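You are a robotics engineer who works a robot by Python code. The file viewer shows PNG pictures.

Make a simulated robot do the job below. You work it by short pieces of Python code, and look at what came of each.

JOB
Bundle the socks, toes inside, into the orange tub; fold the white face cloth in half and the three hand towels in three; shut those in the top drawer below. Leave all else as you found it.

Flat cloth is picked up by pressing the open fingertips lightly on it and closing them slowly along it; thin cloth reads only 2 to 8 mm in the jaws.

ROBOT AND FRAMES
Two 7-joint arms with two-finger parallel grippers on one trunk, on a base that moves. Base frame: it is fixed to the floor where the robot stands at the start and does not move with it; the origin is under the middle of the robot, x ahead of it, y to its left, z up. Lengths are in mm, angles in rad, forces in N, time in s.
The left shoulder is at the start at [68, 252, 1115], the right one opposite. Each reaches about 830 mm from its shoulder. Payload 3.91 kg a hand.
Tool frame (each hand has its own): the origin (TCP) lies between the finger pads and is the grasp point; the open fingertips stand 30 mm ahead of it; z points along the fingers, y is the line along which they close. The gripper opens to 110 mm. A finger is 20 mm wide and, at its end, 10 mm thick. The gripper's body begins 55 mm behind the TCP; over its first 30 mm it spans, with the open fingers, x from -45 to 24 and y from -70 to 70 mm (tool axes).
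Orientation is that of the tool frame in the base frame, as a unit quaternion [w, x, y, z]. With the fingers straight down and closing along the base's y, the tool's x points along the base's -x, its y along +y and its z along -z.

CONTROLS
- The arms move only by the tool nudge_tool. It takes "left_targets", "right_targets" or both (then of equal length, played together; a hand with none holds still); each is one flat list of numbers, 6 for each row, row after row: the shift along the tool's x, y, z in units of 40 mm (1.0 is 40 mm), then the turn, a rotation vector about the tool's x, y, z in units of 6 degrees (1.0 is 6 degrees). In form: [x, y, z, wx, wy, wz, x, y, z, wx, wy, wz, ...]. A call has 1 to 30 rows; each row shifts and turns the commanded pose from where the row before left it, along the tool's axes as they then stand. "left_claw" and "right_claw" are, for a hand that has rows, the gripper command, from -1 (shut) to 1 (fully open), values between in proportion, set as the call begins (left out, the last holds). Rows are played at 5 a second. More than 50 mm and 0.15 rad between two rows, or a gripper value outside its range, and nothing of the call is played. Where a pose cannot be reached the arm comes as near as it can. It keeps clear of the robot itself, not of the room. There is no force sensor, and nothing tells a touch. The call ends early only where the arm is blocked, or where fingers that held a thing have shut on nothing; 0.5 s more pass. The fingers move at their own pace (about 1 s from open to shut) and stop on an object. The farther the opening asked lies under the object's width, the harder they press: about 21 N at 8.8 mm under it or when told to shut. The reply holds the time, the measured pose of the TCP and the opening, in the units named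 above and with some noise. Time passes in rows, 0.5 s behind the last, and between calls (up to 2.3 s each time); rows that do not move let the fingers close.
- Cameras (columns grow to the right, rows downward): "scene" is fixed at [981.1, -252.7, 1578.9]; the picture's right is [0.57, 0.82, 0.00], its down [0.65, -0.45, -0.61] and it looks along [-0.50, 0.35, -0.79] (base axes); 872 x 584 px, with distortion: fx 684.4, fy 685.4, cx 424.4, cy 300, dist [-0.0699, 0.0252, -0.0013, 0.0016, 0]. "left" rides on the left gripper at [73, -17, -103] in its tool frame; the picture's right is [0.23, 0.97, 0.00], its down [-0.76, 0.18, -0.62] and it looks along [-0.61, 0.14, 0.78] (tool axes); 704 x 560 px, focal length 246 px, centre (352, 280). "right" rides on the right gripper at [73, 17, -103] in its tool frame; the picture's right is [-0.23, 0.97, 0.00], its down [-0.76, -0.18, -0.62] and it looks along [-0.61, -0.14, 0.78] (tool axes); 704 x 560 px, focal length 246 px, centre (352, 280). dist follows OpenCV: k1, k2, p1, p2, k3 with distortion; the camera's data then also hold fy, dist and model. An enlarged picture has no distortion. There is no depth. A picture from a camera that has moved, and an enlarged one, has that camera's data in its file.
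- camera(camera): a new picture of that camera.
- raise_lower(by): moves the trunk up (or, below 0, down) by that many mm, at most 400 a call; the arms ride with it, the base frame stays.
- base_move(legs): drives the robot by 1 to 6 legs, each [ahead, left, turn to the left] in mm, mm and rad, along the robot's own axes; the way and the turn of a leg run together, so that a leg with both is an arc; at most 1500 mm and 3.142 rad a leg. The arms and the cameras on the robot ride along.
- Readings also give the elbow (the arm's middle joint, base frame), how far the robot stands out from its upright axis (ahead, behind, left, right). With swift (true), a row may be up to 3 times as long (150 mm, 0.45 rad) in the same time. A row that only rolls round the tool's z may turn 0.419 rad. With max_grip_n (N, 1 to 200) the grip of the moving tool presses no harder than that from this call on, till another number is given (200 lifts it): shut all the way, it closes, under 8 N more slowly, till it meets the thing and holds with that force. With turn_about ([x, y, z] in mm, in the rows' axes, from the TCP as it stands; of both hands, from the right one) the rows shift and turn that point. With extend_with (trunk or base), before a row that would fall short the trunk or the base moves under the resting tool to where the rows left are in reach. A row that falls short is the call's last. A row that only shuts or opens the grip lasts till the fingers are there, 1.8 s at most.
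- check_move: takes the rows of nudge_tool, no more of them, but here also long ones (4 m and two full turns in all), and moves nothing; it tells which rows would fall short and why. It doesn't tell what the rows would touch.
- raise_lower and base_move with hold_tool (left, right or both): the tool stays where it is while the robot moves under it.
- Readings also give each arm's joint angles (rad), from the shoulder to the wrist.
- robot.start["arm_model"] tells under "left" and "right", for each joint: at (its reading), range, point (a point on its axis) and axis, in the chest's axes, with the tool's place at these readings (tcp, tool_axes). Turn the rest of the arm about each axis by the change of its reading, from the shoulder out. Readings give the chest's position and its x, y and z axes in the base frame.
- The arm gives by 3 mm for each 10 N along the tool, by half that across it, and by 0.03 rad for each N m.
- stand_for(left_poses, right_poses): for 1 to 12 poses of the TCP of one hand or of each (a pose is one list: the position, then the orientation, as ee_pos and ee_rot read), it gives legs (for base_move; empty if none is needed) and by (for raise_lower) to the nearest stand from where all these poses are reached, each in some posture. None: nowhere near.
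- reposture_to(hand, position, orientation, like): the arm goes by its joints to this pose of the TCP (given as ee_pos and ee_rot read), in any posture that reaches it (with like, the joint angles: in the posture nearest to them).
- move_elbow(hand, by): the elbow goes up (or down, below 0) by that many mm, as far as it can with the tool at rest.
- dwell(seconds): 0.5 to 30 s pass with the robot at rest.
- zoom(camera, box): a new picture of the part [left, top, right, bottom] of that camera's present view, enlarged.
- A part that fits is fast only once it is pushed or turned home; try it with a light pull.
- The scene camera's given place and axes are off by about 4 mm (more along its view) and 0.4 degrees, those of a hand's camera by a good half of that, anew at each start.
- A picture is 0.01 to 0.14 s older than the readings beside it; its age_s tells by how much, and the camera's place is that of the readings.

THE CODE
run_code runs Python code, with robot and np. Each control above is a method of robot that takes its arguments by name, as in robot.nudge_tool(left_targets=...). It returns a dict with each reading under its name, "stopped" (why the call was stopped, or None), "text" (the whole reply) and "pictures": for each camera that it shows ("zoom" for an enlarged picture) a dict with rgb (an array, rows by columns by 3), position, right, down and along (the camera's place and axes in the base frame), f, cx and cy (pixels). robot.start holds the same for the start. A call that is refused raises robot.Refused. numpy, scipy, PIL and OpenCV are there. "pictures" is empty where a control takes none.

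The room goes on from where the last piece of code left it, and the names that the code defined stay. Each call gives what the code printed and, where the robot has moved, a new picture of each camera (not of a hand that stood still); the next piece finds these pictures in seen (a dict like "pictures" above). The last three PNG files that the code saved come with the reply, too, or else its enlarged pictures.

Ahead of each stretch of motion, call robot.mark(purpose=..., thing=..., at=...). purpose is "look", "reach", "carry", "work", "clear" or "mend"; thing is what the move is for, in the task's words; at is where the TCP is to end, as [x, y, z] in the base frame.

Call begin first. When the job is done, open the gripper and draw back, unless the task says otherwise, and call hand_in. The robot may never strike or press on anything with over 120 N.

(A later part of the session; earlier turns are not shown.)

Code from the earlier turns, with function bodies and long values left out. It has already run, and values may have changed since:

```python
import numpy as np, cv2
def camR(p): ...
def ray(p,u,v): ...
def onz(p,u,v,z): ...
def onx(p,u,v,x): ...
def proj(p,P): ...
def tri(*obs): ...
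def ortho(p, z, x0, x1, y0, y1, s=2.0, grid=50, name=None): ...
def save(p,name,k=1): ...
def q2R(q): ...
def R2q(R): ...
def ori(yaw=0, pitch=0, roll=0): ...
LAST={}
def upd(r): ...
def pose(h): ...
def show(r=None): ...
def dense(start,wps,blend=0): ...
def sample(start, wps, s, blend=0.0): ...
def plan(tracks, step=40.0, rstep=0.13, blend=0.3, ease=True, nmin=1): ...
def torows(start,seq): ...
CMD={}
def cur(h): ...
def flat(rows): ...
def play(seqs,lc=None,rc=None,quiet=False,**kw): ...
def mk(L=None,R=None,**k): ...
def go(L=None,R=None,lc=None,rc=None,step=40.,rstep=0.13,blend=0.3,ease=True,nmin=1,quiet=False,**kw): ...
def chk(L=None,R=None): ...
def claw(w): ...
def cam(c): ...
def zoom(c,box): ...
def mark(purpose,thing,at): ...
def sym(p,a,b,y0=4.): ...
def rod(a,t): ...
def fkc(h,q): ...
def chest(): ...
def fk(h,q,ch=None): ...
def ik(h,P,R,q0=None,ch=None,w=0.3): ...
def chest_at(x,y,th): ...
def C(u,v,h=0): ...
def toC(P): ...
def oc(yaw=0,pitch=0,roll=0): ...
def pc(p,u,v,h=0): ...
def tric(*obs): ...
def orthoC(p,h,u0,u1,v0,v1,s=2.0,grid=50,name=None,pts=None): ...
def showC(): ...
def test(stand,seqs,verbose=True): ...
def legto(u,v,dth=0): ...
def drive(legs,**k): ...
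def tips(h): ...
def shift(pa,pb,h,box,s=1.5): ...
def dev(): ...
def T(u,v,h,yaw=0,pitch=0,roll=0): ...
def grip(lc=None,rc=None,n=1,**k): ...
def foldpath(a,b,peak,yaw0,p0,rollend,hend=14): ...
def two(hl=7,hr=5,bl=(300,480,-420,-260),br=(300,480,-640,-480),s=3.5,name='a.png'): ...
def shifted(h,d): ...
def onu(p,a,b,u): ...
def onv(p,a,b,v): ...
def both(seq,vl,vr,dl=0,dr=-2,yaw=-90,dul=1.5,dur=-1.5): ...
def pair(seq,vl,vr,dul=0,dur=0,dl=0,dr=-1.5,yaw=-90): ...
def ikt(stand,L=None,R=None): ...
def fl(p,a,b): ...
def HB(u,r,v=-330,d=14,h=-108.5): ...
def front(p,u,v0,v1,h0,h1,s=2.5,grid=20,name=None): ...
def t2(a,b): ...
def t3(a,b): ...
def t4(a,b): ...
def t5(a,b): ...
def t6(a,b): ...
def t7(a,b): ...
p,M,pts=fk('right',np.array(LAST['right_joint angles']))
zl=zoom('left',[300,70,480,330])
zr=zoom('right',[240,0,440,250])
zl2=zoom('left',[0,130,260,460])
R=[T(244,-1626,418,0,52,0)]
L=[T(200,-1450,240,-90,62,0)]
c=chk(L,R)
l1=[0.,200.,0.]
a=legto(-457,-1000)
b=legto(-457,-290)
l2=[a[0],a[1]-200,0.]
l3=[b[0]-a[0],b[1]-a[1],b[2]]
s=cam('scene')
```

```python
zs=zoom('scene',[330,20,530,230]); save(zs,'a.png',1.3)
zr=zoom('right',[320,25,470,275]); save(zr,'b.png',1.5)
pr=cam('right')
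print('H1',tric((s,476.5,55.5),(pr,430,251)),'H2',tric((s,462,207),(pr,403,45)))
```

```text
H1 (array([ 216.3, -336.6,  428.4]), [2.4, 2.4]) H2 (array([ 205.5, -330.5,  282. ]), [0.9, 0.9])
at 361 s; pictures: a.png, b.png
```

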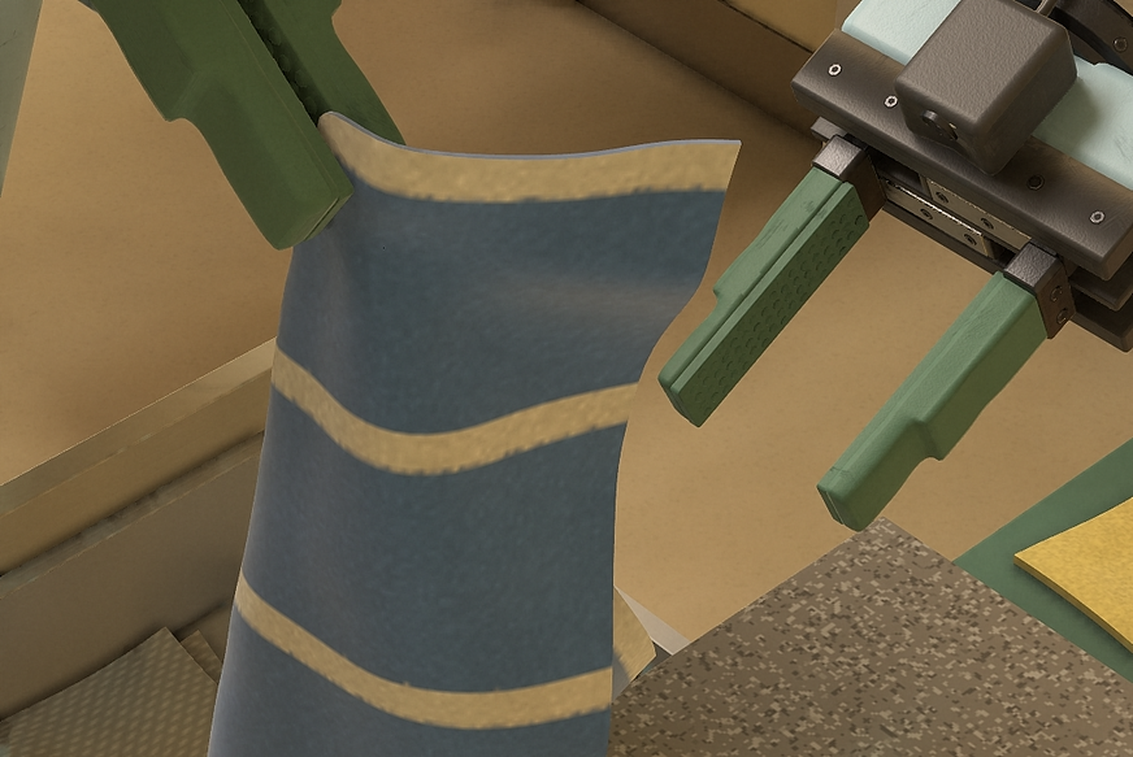

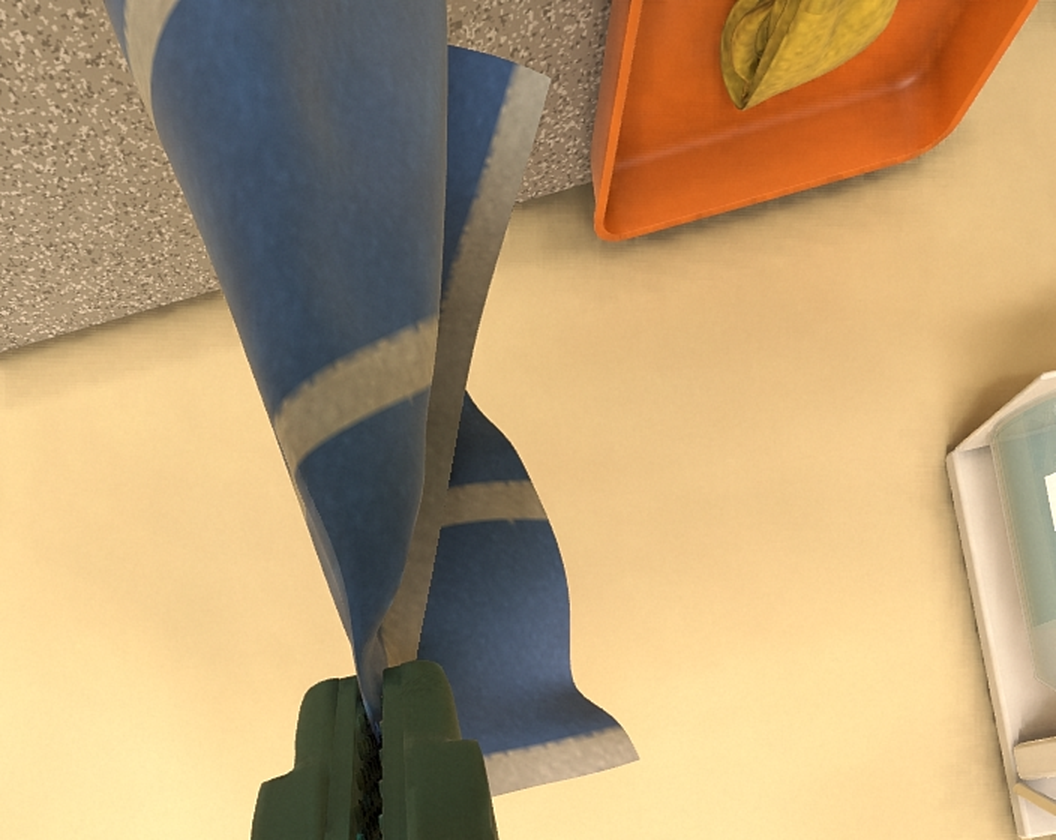

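```python
R=[T(95,-400,398,40,50,0)]
L=[T(85,-262,425,-90,55,0)]
c=chk(L,R)
if 'every row' in c['text']:
    mark('reach','blue hand towel',L[-1][0])
    r=go(L,R,lc=claw(56),step=28,rstep=0.1,quiet=True); showC(); print(dev())
    pl=cam('left'); pr=cam('right'); s=cam('scene')
```

```text
every row is in reach
OFF left [-3.1  5.8  1.2] 0.006
STOPPED None
t: 364.5
left_ee_pos: [540.4, 76.5, 1352.4]
left_ee_rot: [0.349, 0.583, 0.667, -0.306]
left_gripper_width: 56.1
left_joint angles: [2.505, 0.438, -1.154, 1.044, 2.32, -1.531, -0.607]
left_elbow: [309.8, 334.1, 1259.1]
right_ee_pos: [559.5, -107.0, 1326.4]
right_ee_rot: [0.385, -0.367, 0.83, 0.169]
right_gripper_width: 2.9
right_joint angles: [2.581, 0.609, -1.22, 1.595, -1.452, 1.379, -2.702]
right_elbow: [384.0, -450.9, 1266.1]
left joints allow a turn about the tool's z of: [2.443, -3.84]
right joints allow a turn about the tool's z of: [5.76, -0.175]
trunk travel left (down, up): [-380.0, 134.0]
robot x, y, heading: [17.0, -80.0, 0.134]
stands out: [600.0, 300.0, 450.0, 500.0]
chest position: [66.0, -70.7, 1125.7]
chest axes: [[0.8704, 0.1181, -0.4781], [-0.1345, 0.9909, 0.0], [0.4737, 0.0643, 0.8783]]
left TCP [  82.7 -231.3  443.4] tip [  82.6 -256.   426.3] w 56.1
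right TCP [  76.8 -415.7  417.4] tip [  94.4 -401.1  398. ] w 2.9
base [-457.1 -315.6] -0.002
{}
at 365 s; pictures: scene, right, left
```

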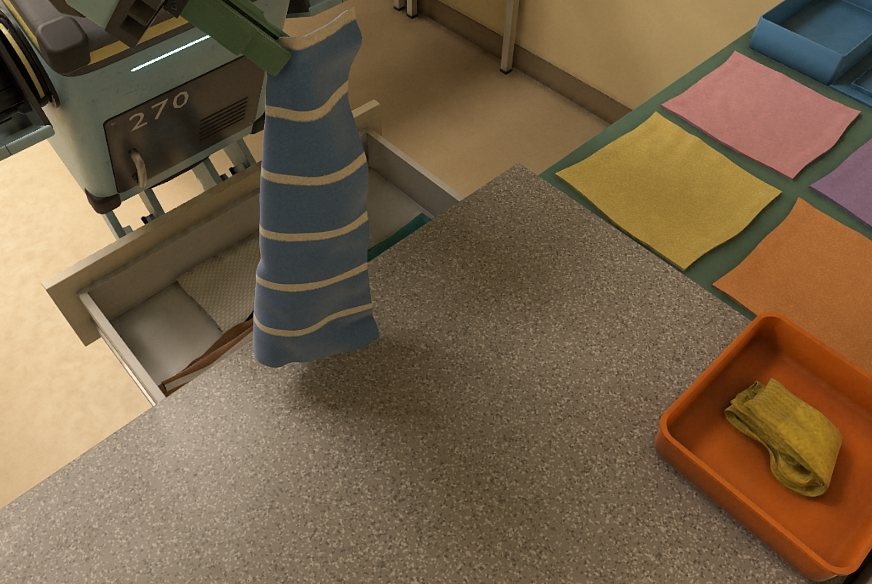

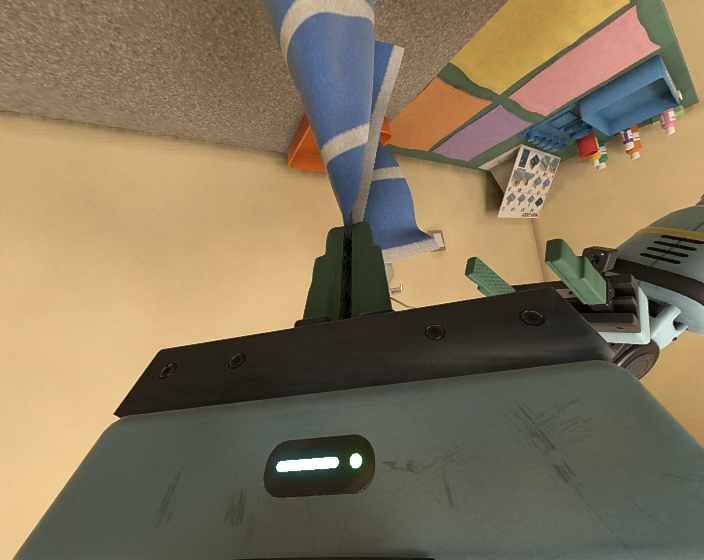

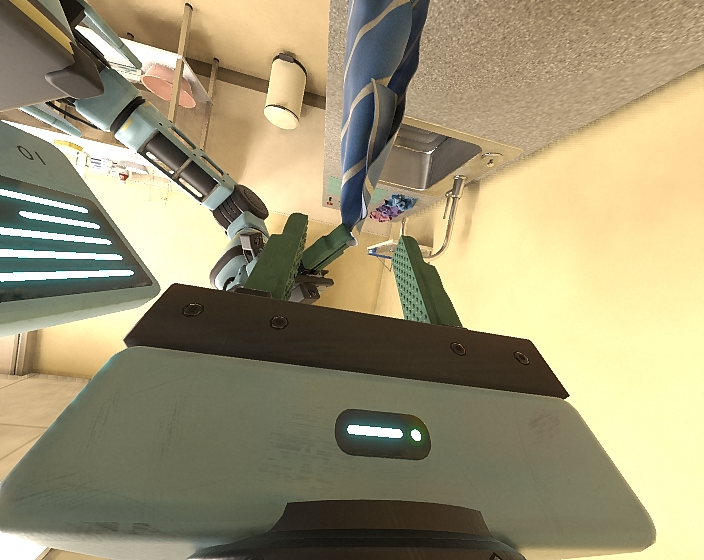

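```python
zs=zoom('scene',[240,0,400,110]); save(zs,'a.png',1.0)
zr=zoom('right',[340,170,470,280]); save(zr,'b.png',1.0)
zl=zoom('left',[290,160,420,270]); save(zl,'c.png',1.0)
```

```text
at 367 s; pictures: a.png, b.png, c.png
```

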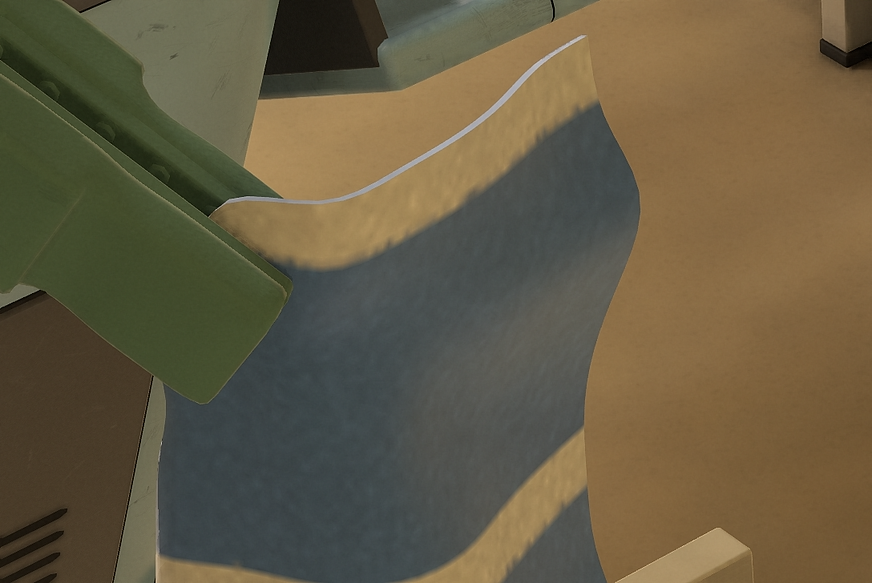

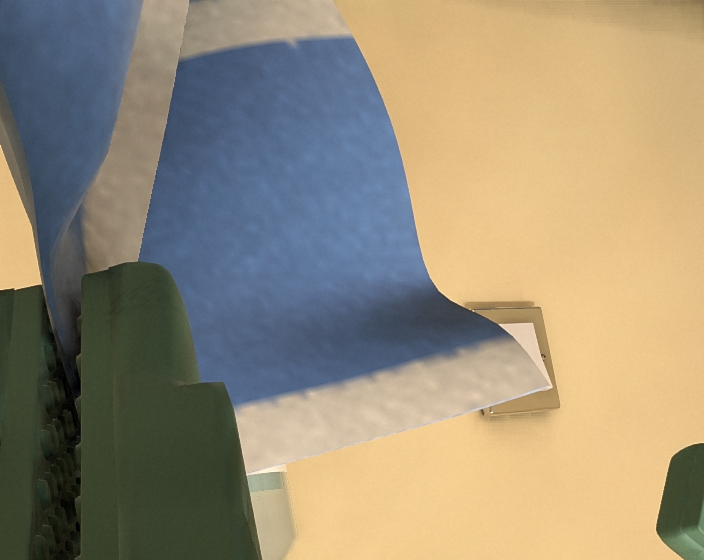

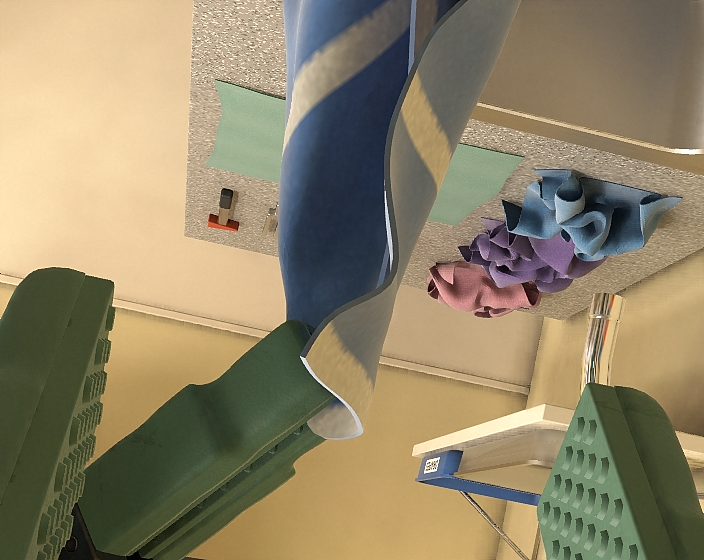

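```python
H1,e=tric((zr,551,387),(zl,301,357)); print(H1,e,tric((zs,584,36),(zl,301,357)))
print('kink',tric((zr,440,291),(zl,393,272)),'hem in',tric((zr,511,336),(zl,324,327)))
print('mid hem',tric((zs,440,146),(zl,358,420)))
```

```text
[  81.6 -332.9  409.1] [1.2, 1.2] (array([  83.8, -338.8,  407.8]), [2.1, 2.1])
kink (array([  95.5, -335.3,  390.6]), [0.8, 0.8]) hem in (array([  84.5, -336. ,  401.7]), [2.0, 2.0])
mid hem (array([ 101.2, -376.6,  413.4]), [1.9, 1.9])
at 367 s; pictures: none, as the robot has not moved
```

```python
L=[T(88,-318,421,-90,51,0),T(90,-356,392,-90,50,0)]
c=chk(L=L)
if 'every row' in c['text']:
    mark('reach','blue hand towel',L[-1][0])
    r=go(L=L,lc=claw(44),step=20,quiet=True); showC(); print(dev())
    zl=zoom('left',[270,170,450,320]); save(zl,'c.png',1.0)
    zr=zoom('right',[320,150,520,310]); save(zr,'b.png',1.0)
```

```text
every row is in reach
left TCP [  89.7 -332.3  410.6] tip [  89.8 -355.2  391.2] w 44.0
right TCP [  76.9 -415.6  417.9] tip [  94.5 -401.   398.5] w 2.9
base [-457.1 -315.6] -0.002
{'left': array([-0.3,  0.7, -0.7])}
at 370 s; pictures: scene, left, c.png, b.png
```

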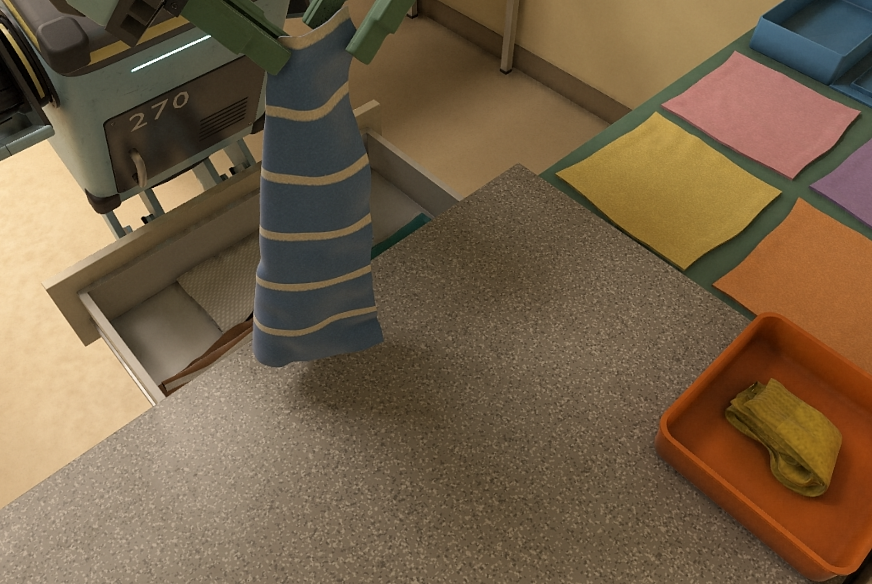

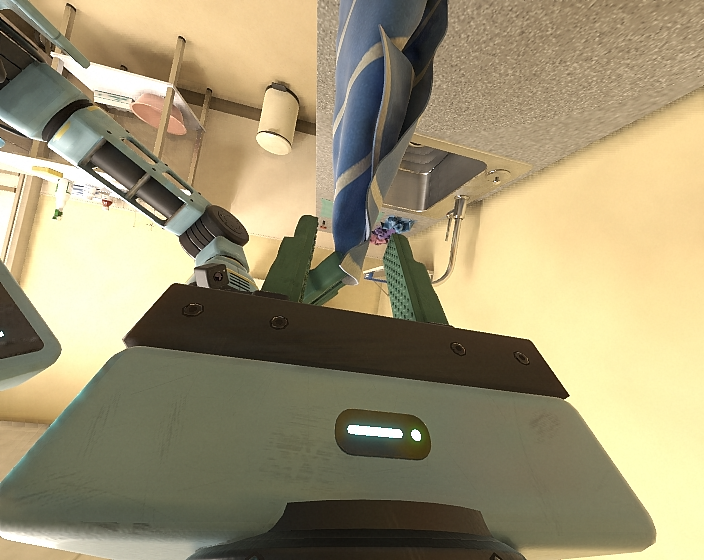

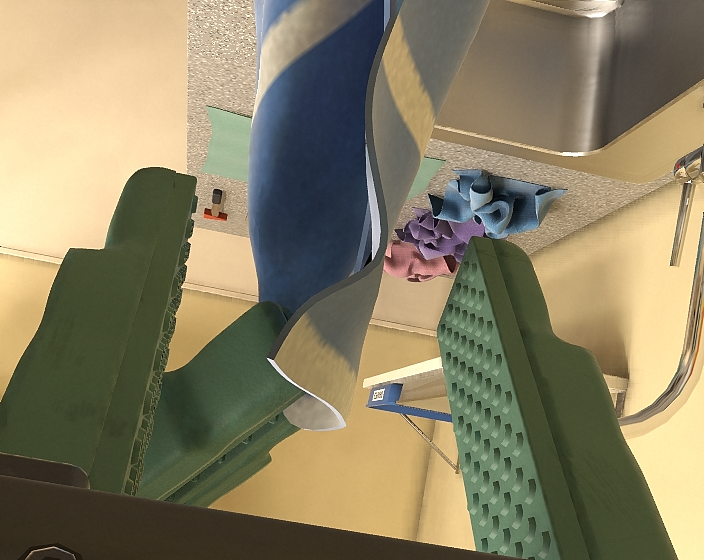

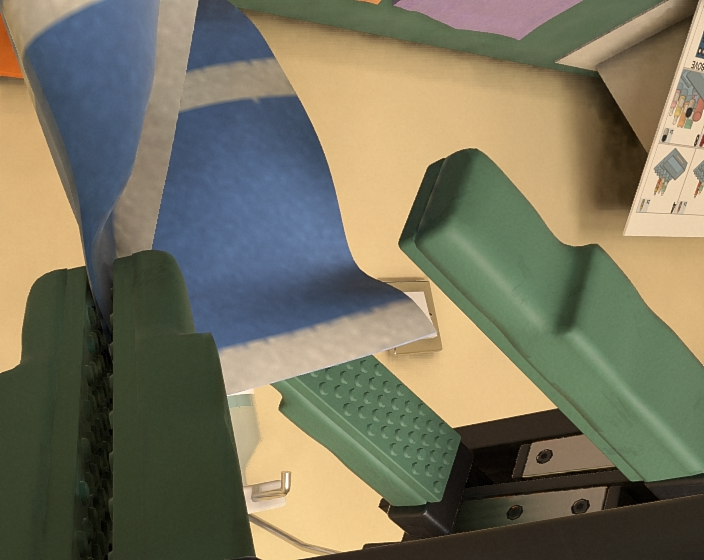

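```python
grip(lc=-1,max_grip_n=20)
if LAST['left_gripper_width']>0.3:
    L=[T(88,-345,398,-90,50,0),T(70,-300,420,-90,55,0),T(60,-285,425,-90,55,0)]
    R=[T(70,-440,415,25,42,5),T(70,-490,320,-35,5,38),T(60,-440,215,-90,-55,0)]
    c=chk(L,R)
    if 'every row' in c['text']:
        mark('reach','blue hand towel',R[-1][0])
        grip(rc=claw(56))
        r=go(L,R,step=32,rstep=0.14,quiet=True); showC(); print(dev())
        s=cam('scene'); save(s,'s.png',1.5)
```

```text
grip 2.0 2.9 None 370.9
every row is in reach
grip 2.0 56.3 None 371.6
left TCP [  60.1 -260.2  441.6] tip [  60.2 -284.7  424.2] w 2.0
right TCP [  59.9 -463.7  231.8] tip [  59.8 -439.1  214.7] w 56.3
base [-457.1 -315.6] -0.002
{'left': array([ 0.1,  0.2, -0.6]), 'right': array([-0.1,  0.8, -0.4])}
at 376 s; pictures: scene, right, left, s.png
```

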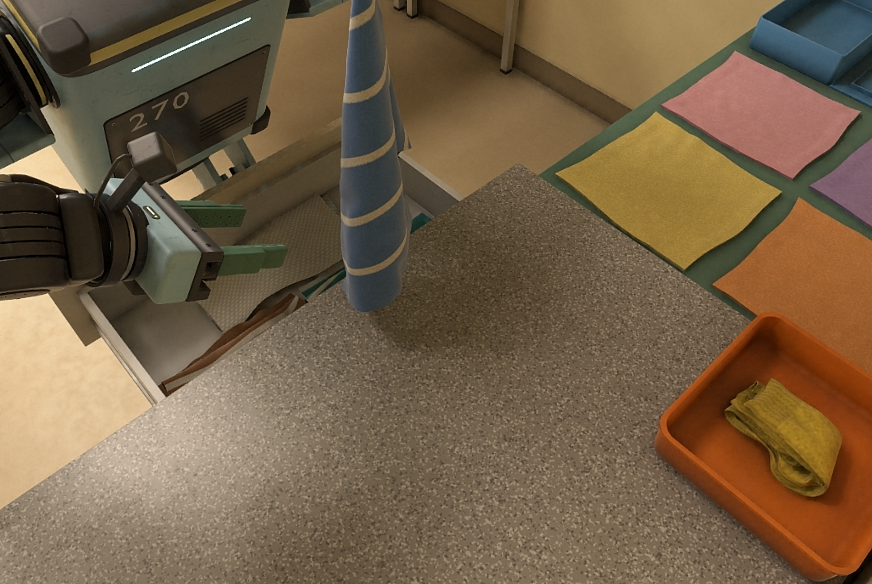

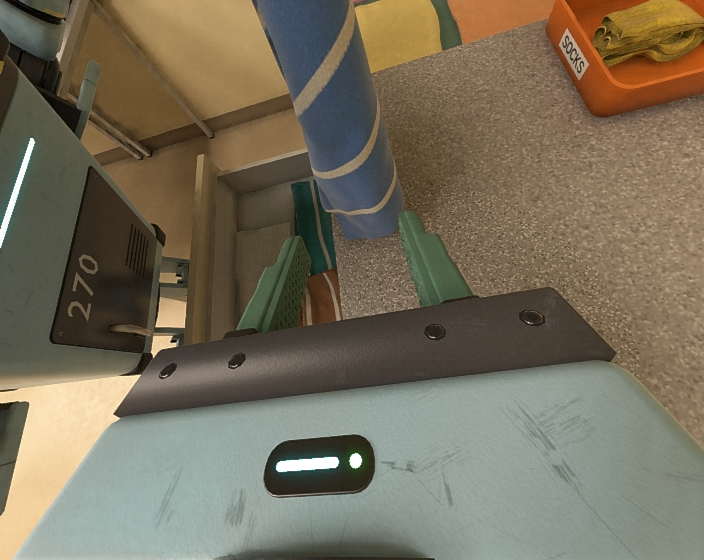

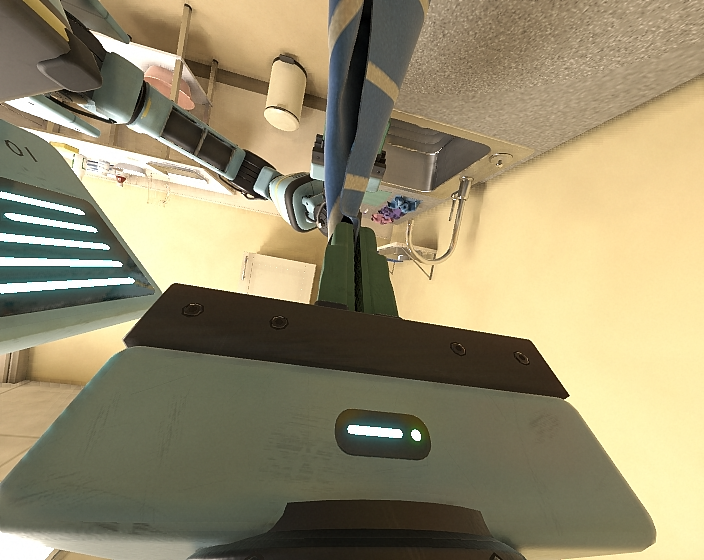

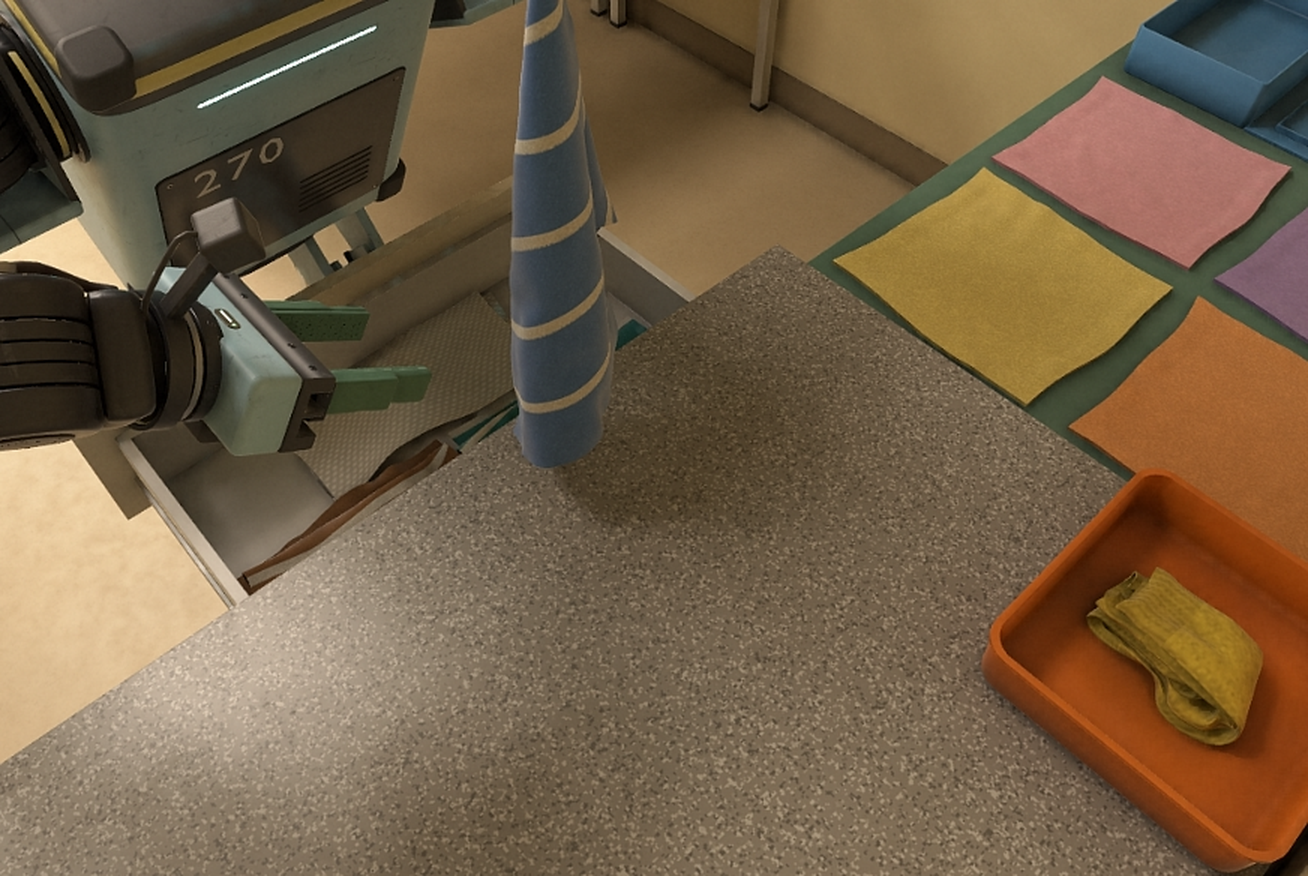

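```python
L=[T(125,-250,428,-55,55,0),T(190,-225,428,-15,55,0)]
R=[T(40,-400,215,-135,-60,0),T(45,-250,220,-180,-68,0)]
c=chk(L,R)
if 'every row' in c['text']:
    mark('reach','blue hand towel',R[-1][0])
    r=go(L,R,step=32,rstep=0.13,quiet=True); showC(); print(dev())
    s=cam('scene'); save(s,'s.png',1.5)
```

```text
every row is in reach
left TCP [ 165.5 -218.3  444.9] tip [ 189.3 -224.6  427.7] w 2.0
right TCP [  16.9 -249.3  231.5] tip [  44.8 -249.3  220.5] w 56.3
base [-457.2 -315.7] -0.002
{'left': array([-0.8,  0.4, -0.3]), 'right': array([-0.3,  0.7,  0.3])}
at 381 s; pictures: scene, right, left, s.png
```

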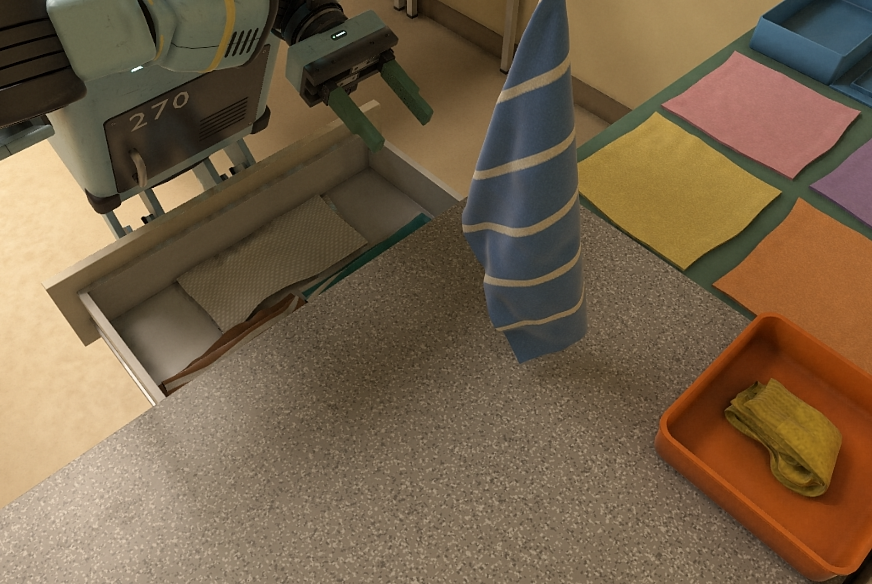

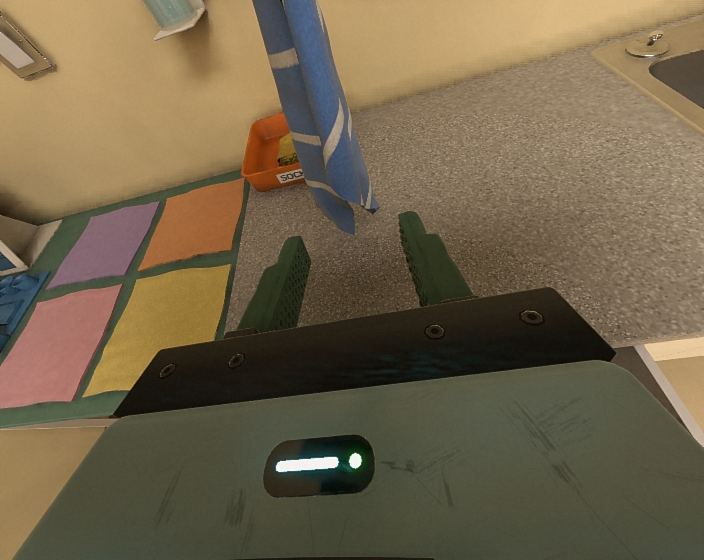

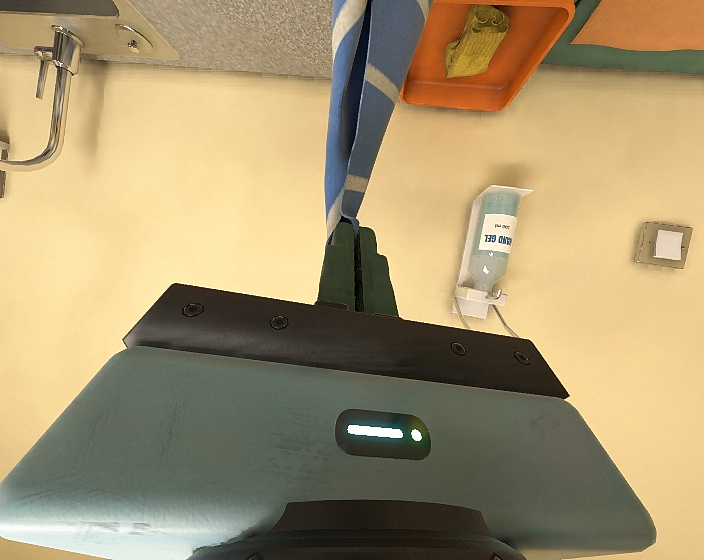

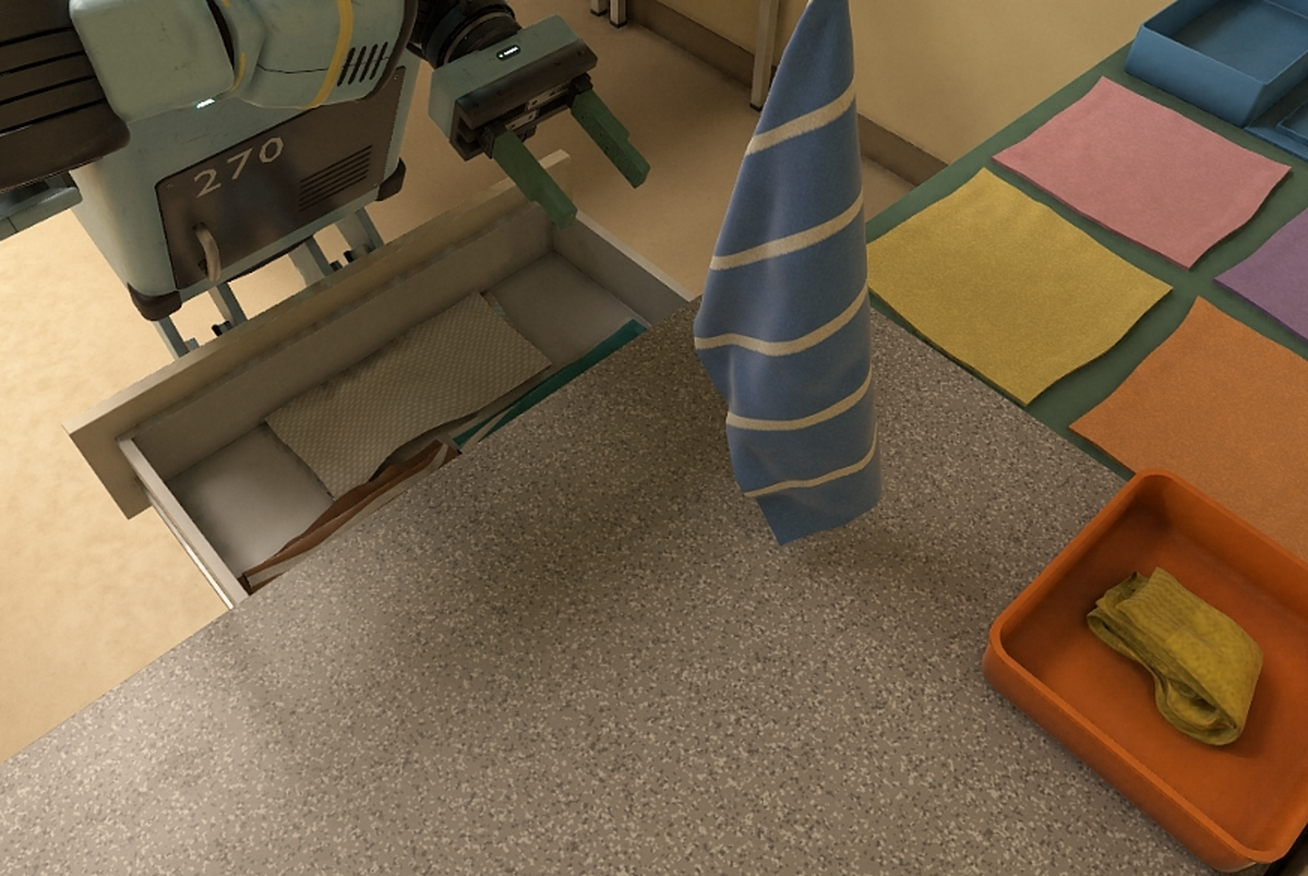

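```python
zr=zoom('right',[240,0,400,245]); save(zr,'b.png',1.7)
zl=zoom('left',[300,0,460,245]); save(zl,'c.png',1.3)
zs=zoom('scene',[430,0,630,380]); save(zs,'a.png',1.5)
```

```text
at 384 s; pictures: b.png, c.png, a.png
```

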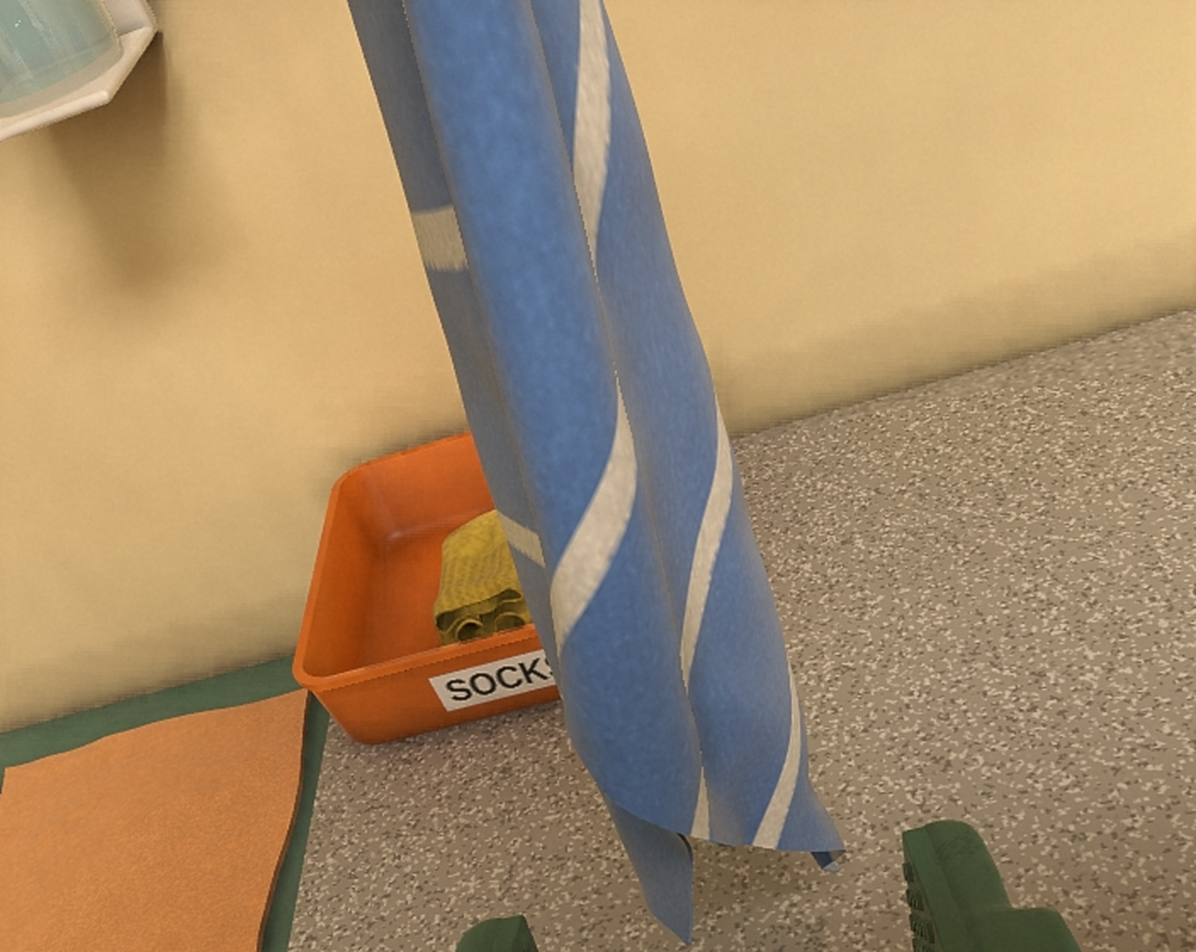

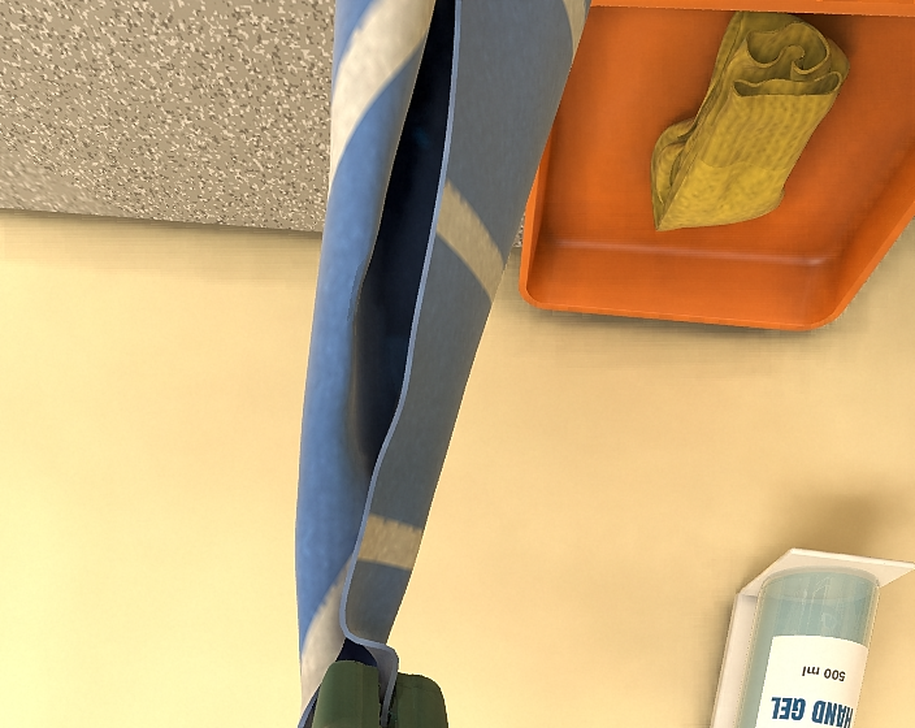

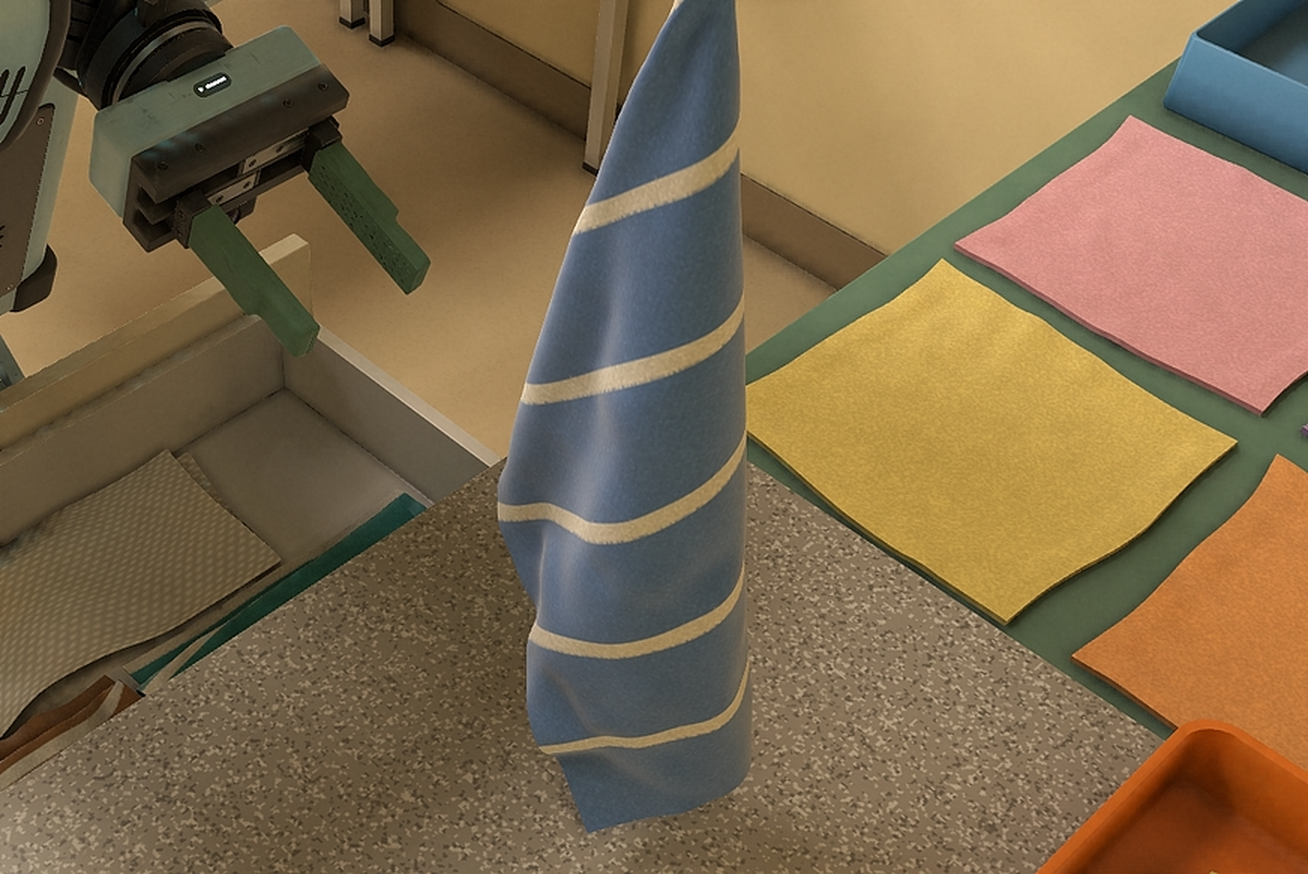

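```python
L=[T(110,-185,425,-50,35,0),T(10,-140,395,-80,8,0),T(-25,-120,350,-90,-18,0)]
R=[T(20,-330,200,-150,-62,0),T(-5,-340,160,-115,-60,0),T(-20,-300,130,-90,-62,0)]
c=chk(L,R)
if 'every row' in c['text']:
    mark('reach','blue hand towel',R[-1][0])
    r=go(L,R,step=32,rstep=0.13,quiet=True); showC(); print(dev())
    s=cam('scene'); save(s,'s.png',1.5)
```

```text
left hand would fall short: row 3 (row 3: joint 1, 6 at its end (1 is at the shoulder); short by 43.0 mm and 0.367 rad; the last pose is in reach with the trunk moved by 50.0 mm; with extend_with the robot looks for a place from which the rows are in reach)
at 385 s; pictures: scene
```

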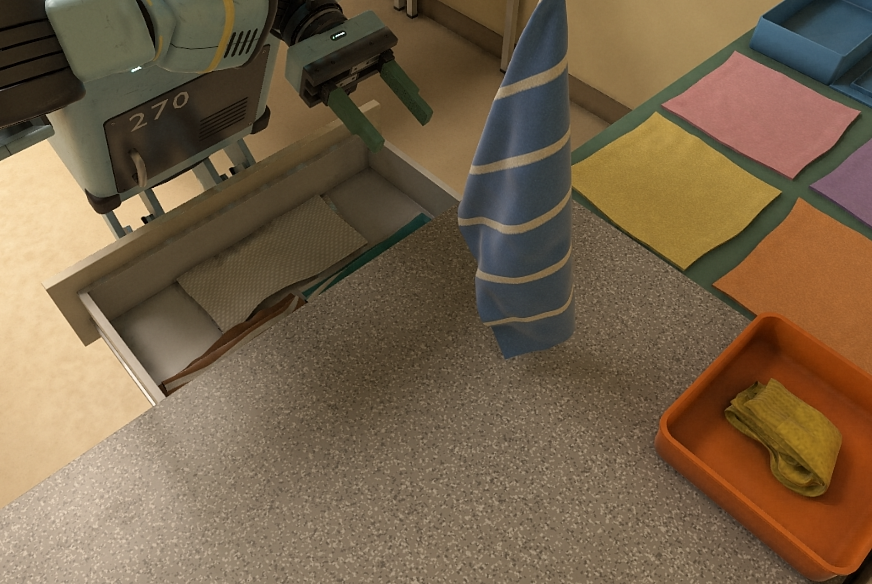

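```python
mark('reach','blue hand towel',R[-1][0])
r=upd(robot.raise_lower(by=110,hold_tool='both')); CMD.clear(); print(r['stopped']); showC(); print(LAST['chest position'],LAST['chest axes'],LAST['stands out'])
c=chk(L,R)
if 'every row' in c['text']:
    r=go(L,R,step=32,rstep=0.13,quiet=True); showC(); print(dev())
    s=cam('scene'); save(s,'s.png',1.5)
```

```text
None
left TCP [ 167.1 -218.6  443.3] tip [ 190.8 -224.9  426. ] w 2.0
right TCP [  17.8 -249.1  230.3] tip [  45.6 -249.   219.1] w 56.3
base [-457.1 -315.6] -0.002
[20.6, -76.8, 1240.9] [[0.9647, 0.1309, -0.2287], [-0.1344, 0.9909, 0.0], [0.2266, 0.0307, 0.9735]] [660.0, 280.0, 440.0, 310.0]
every row is in reach
left TCP [ -26.2 -129.8  379.3] tip [ -26.1 -120.6  350.7] w 2.0
right TCP [ -21.1 -326.9  144.1] tip [ -21.  -300.5  130. ] w 56.3
base [-457.2 -315.6] -0.002
{'left': array([-1.2, -0.5,  0.8]), 'right': array([-1.1, -0.5,  0. ])}
at 391 s; pictures: scene, right, left, s.png
```

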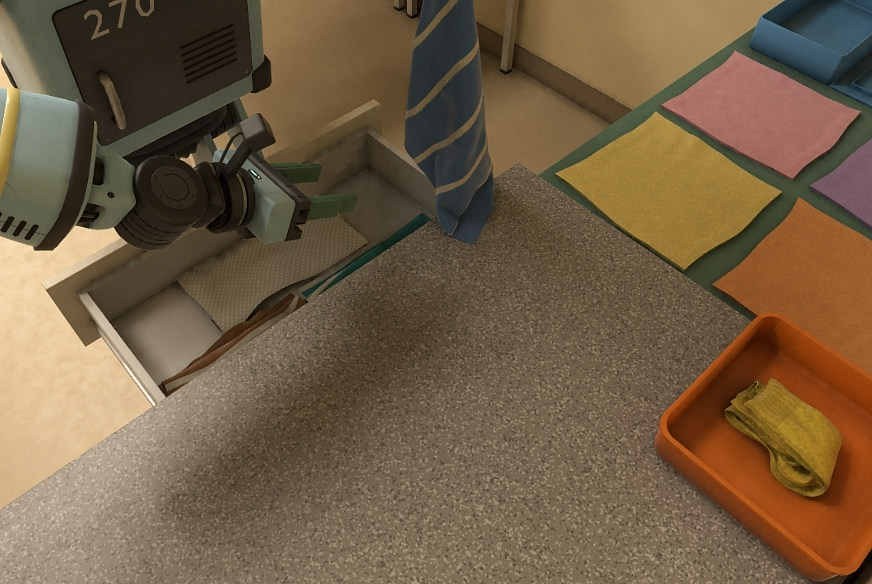

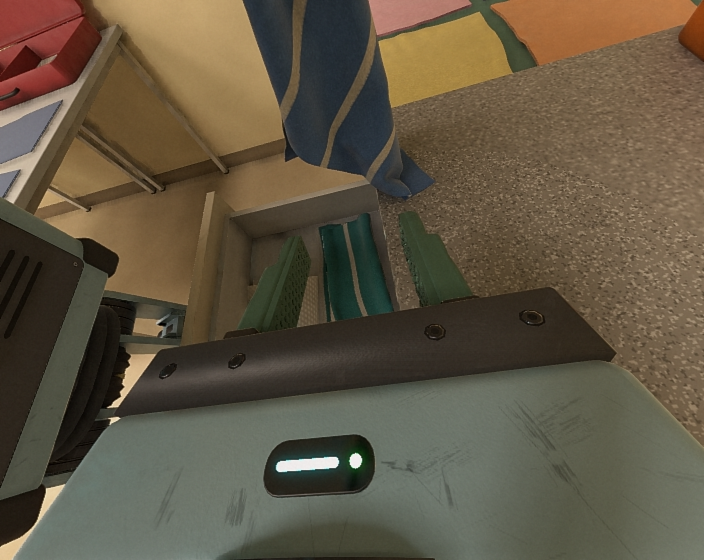

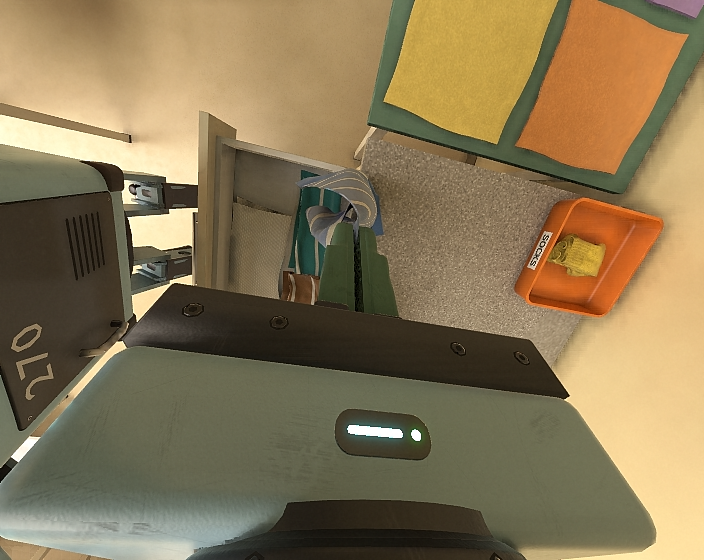

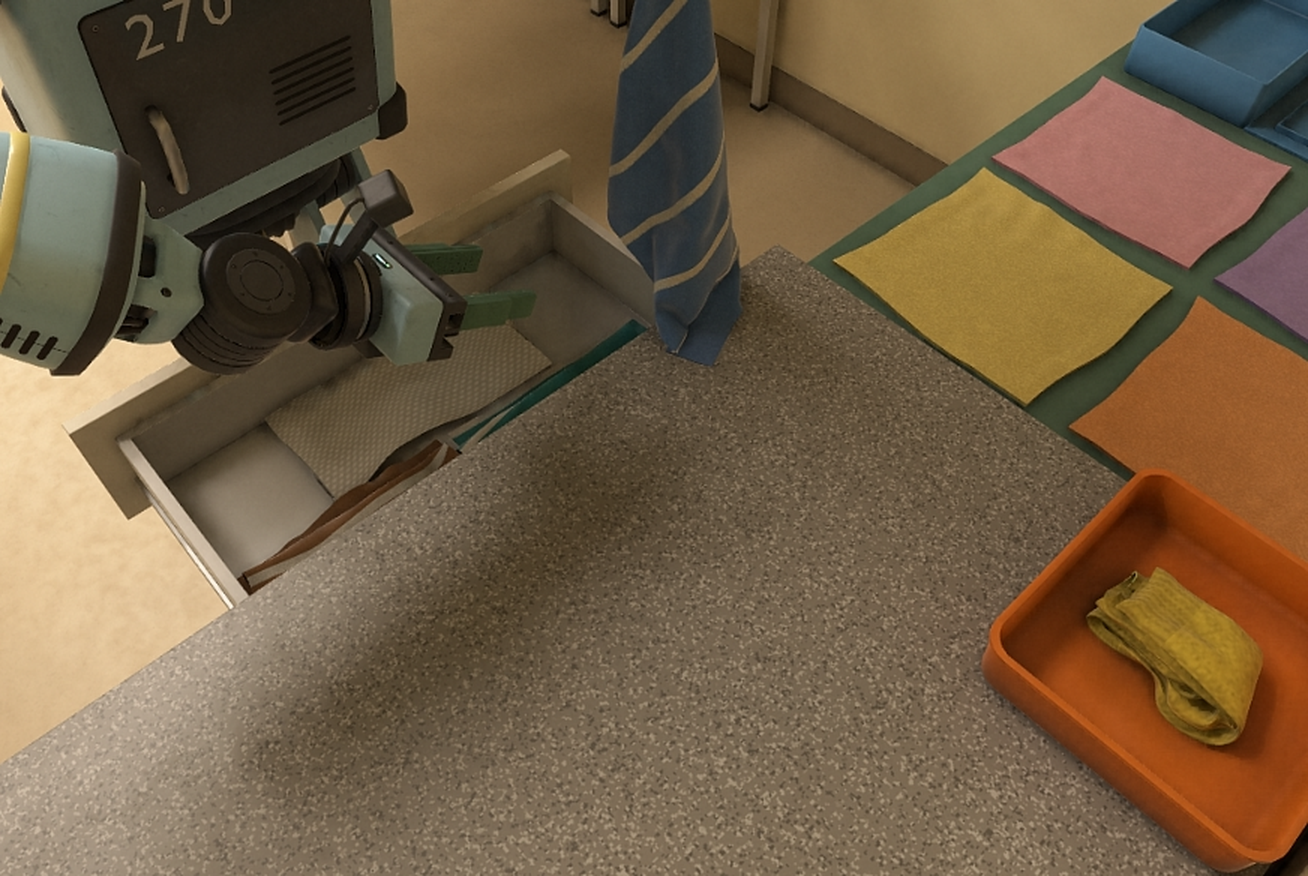

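```python
zl=zoom('left',[285,155,405,260]); save(zl,'c.png',1.6)
zr=zoom('right',[230,0,450,210]); save(zr,'b.png',1.3)
```

```text
at 393 s; pictures: c.png, b.png
```

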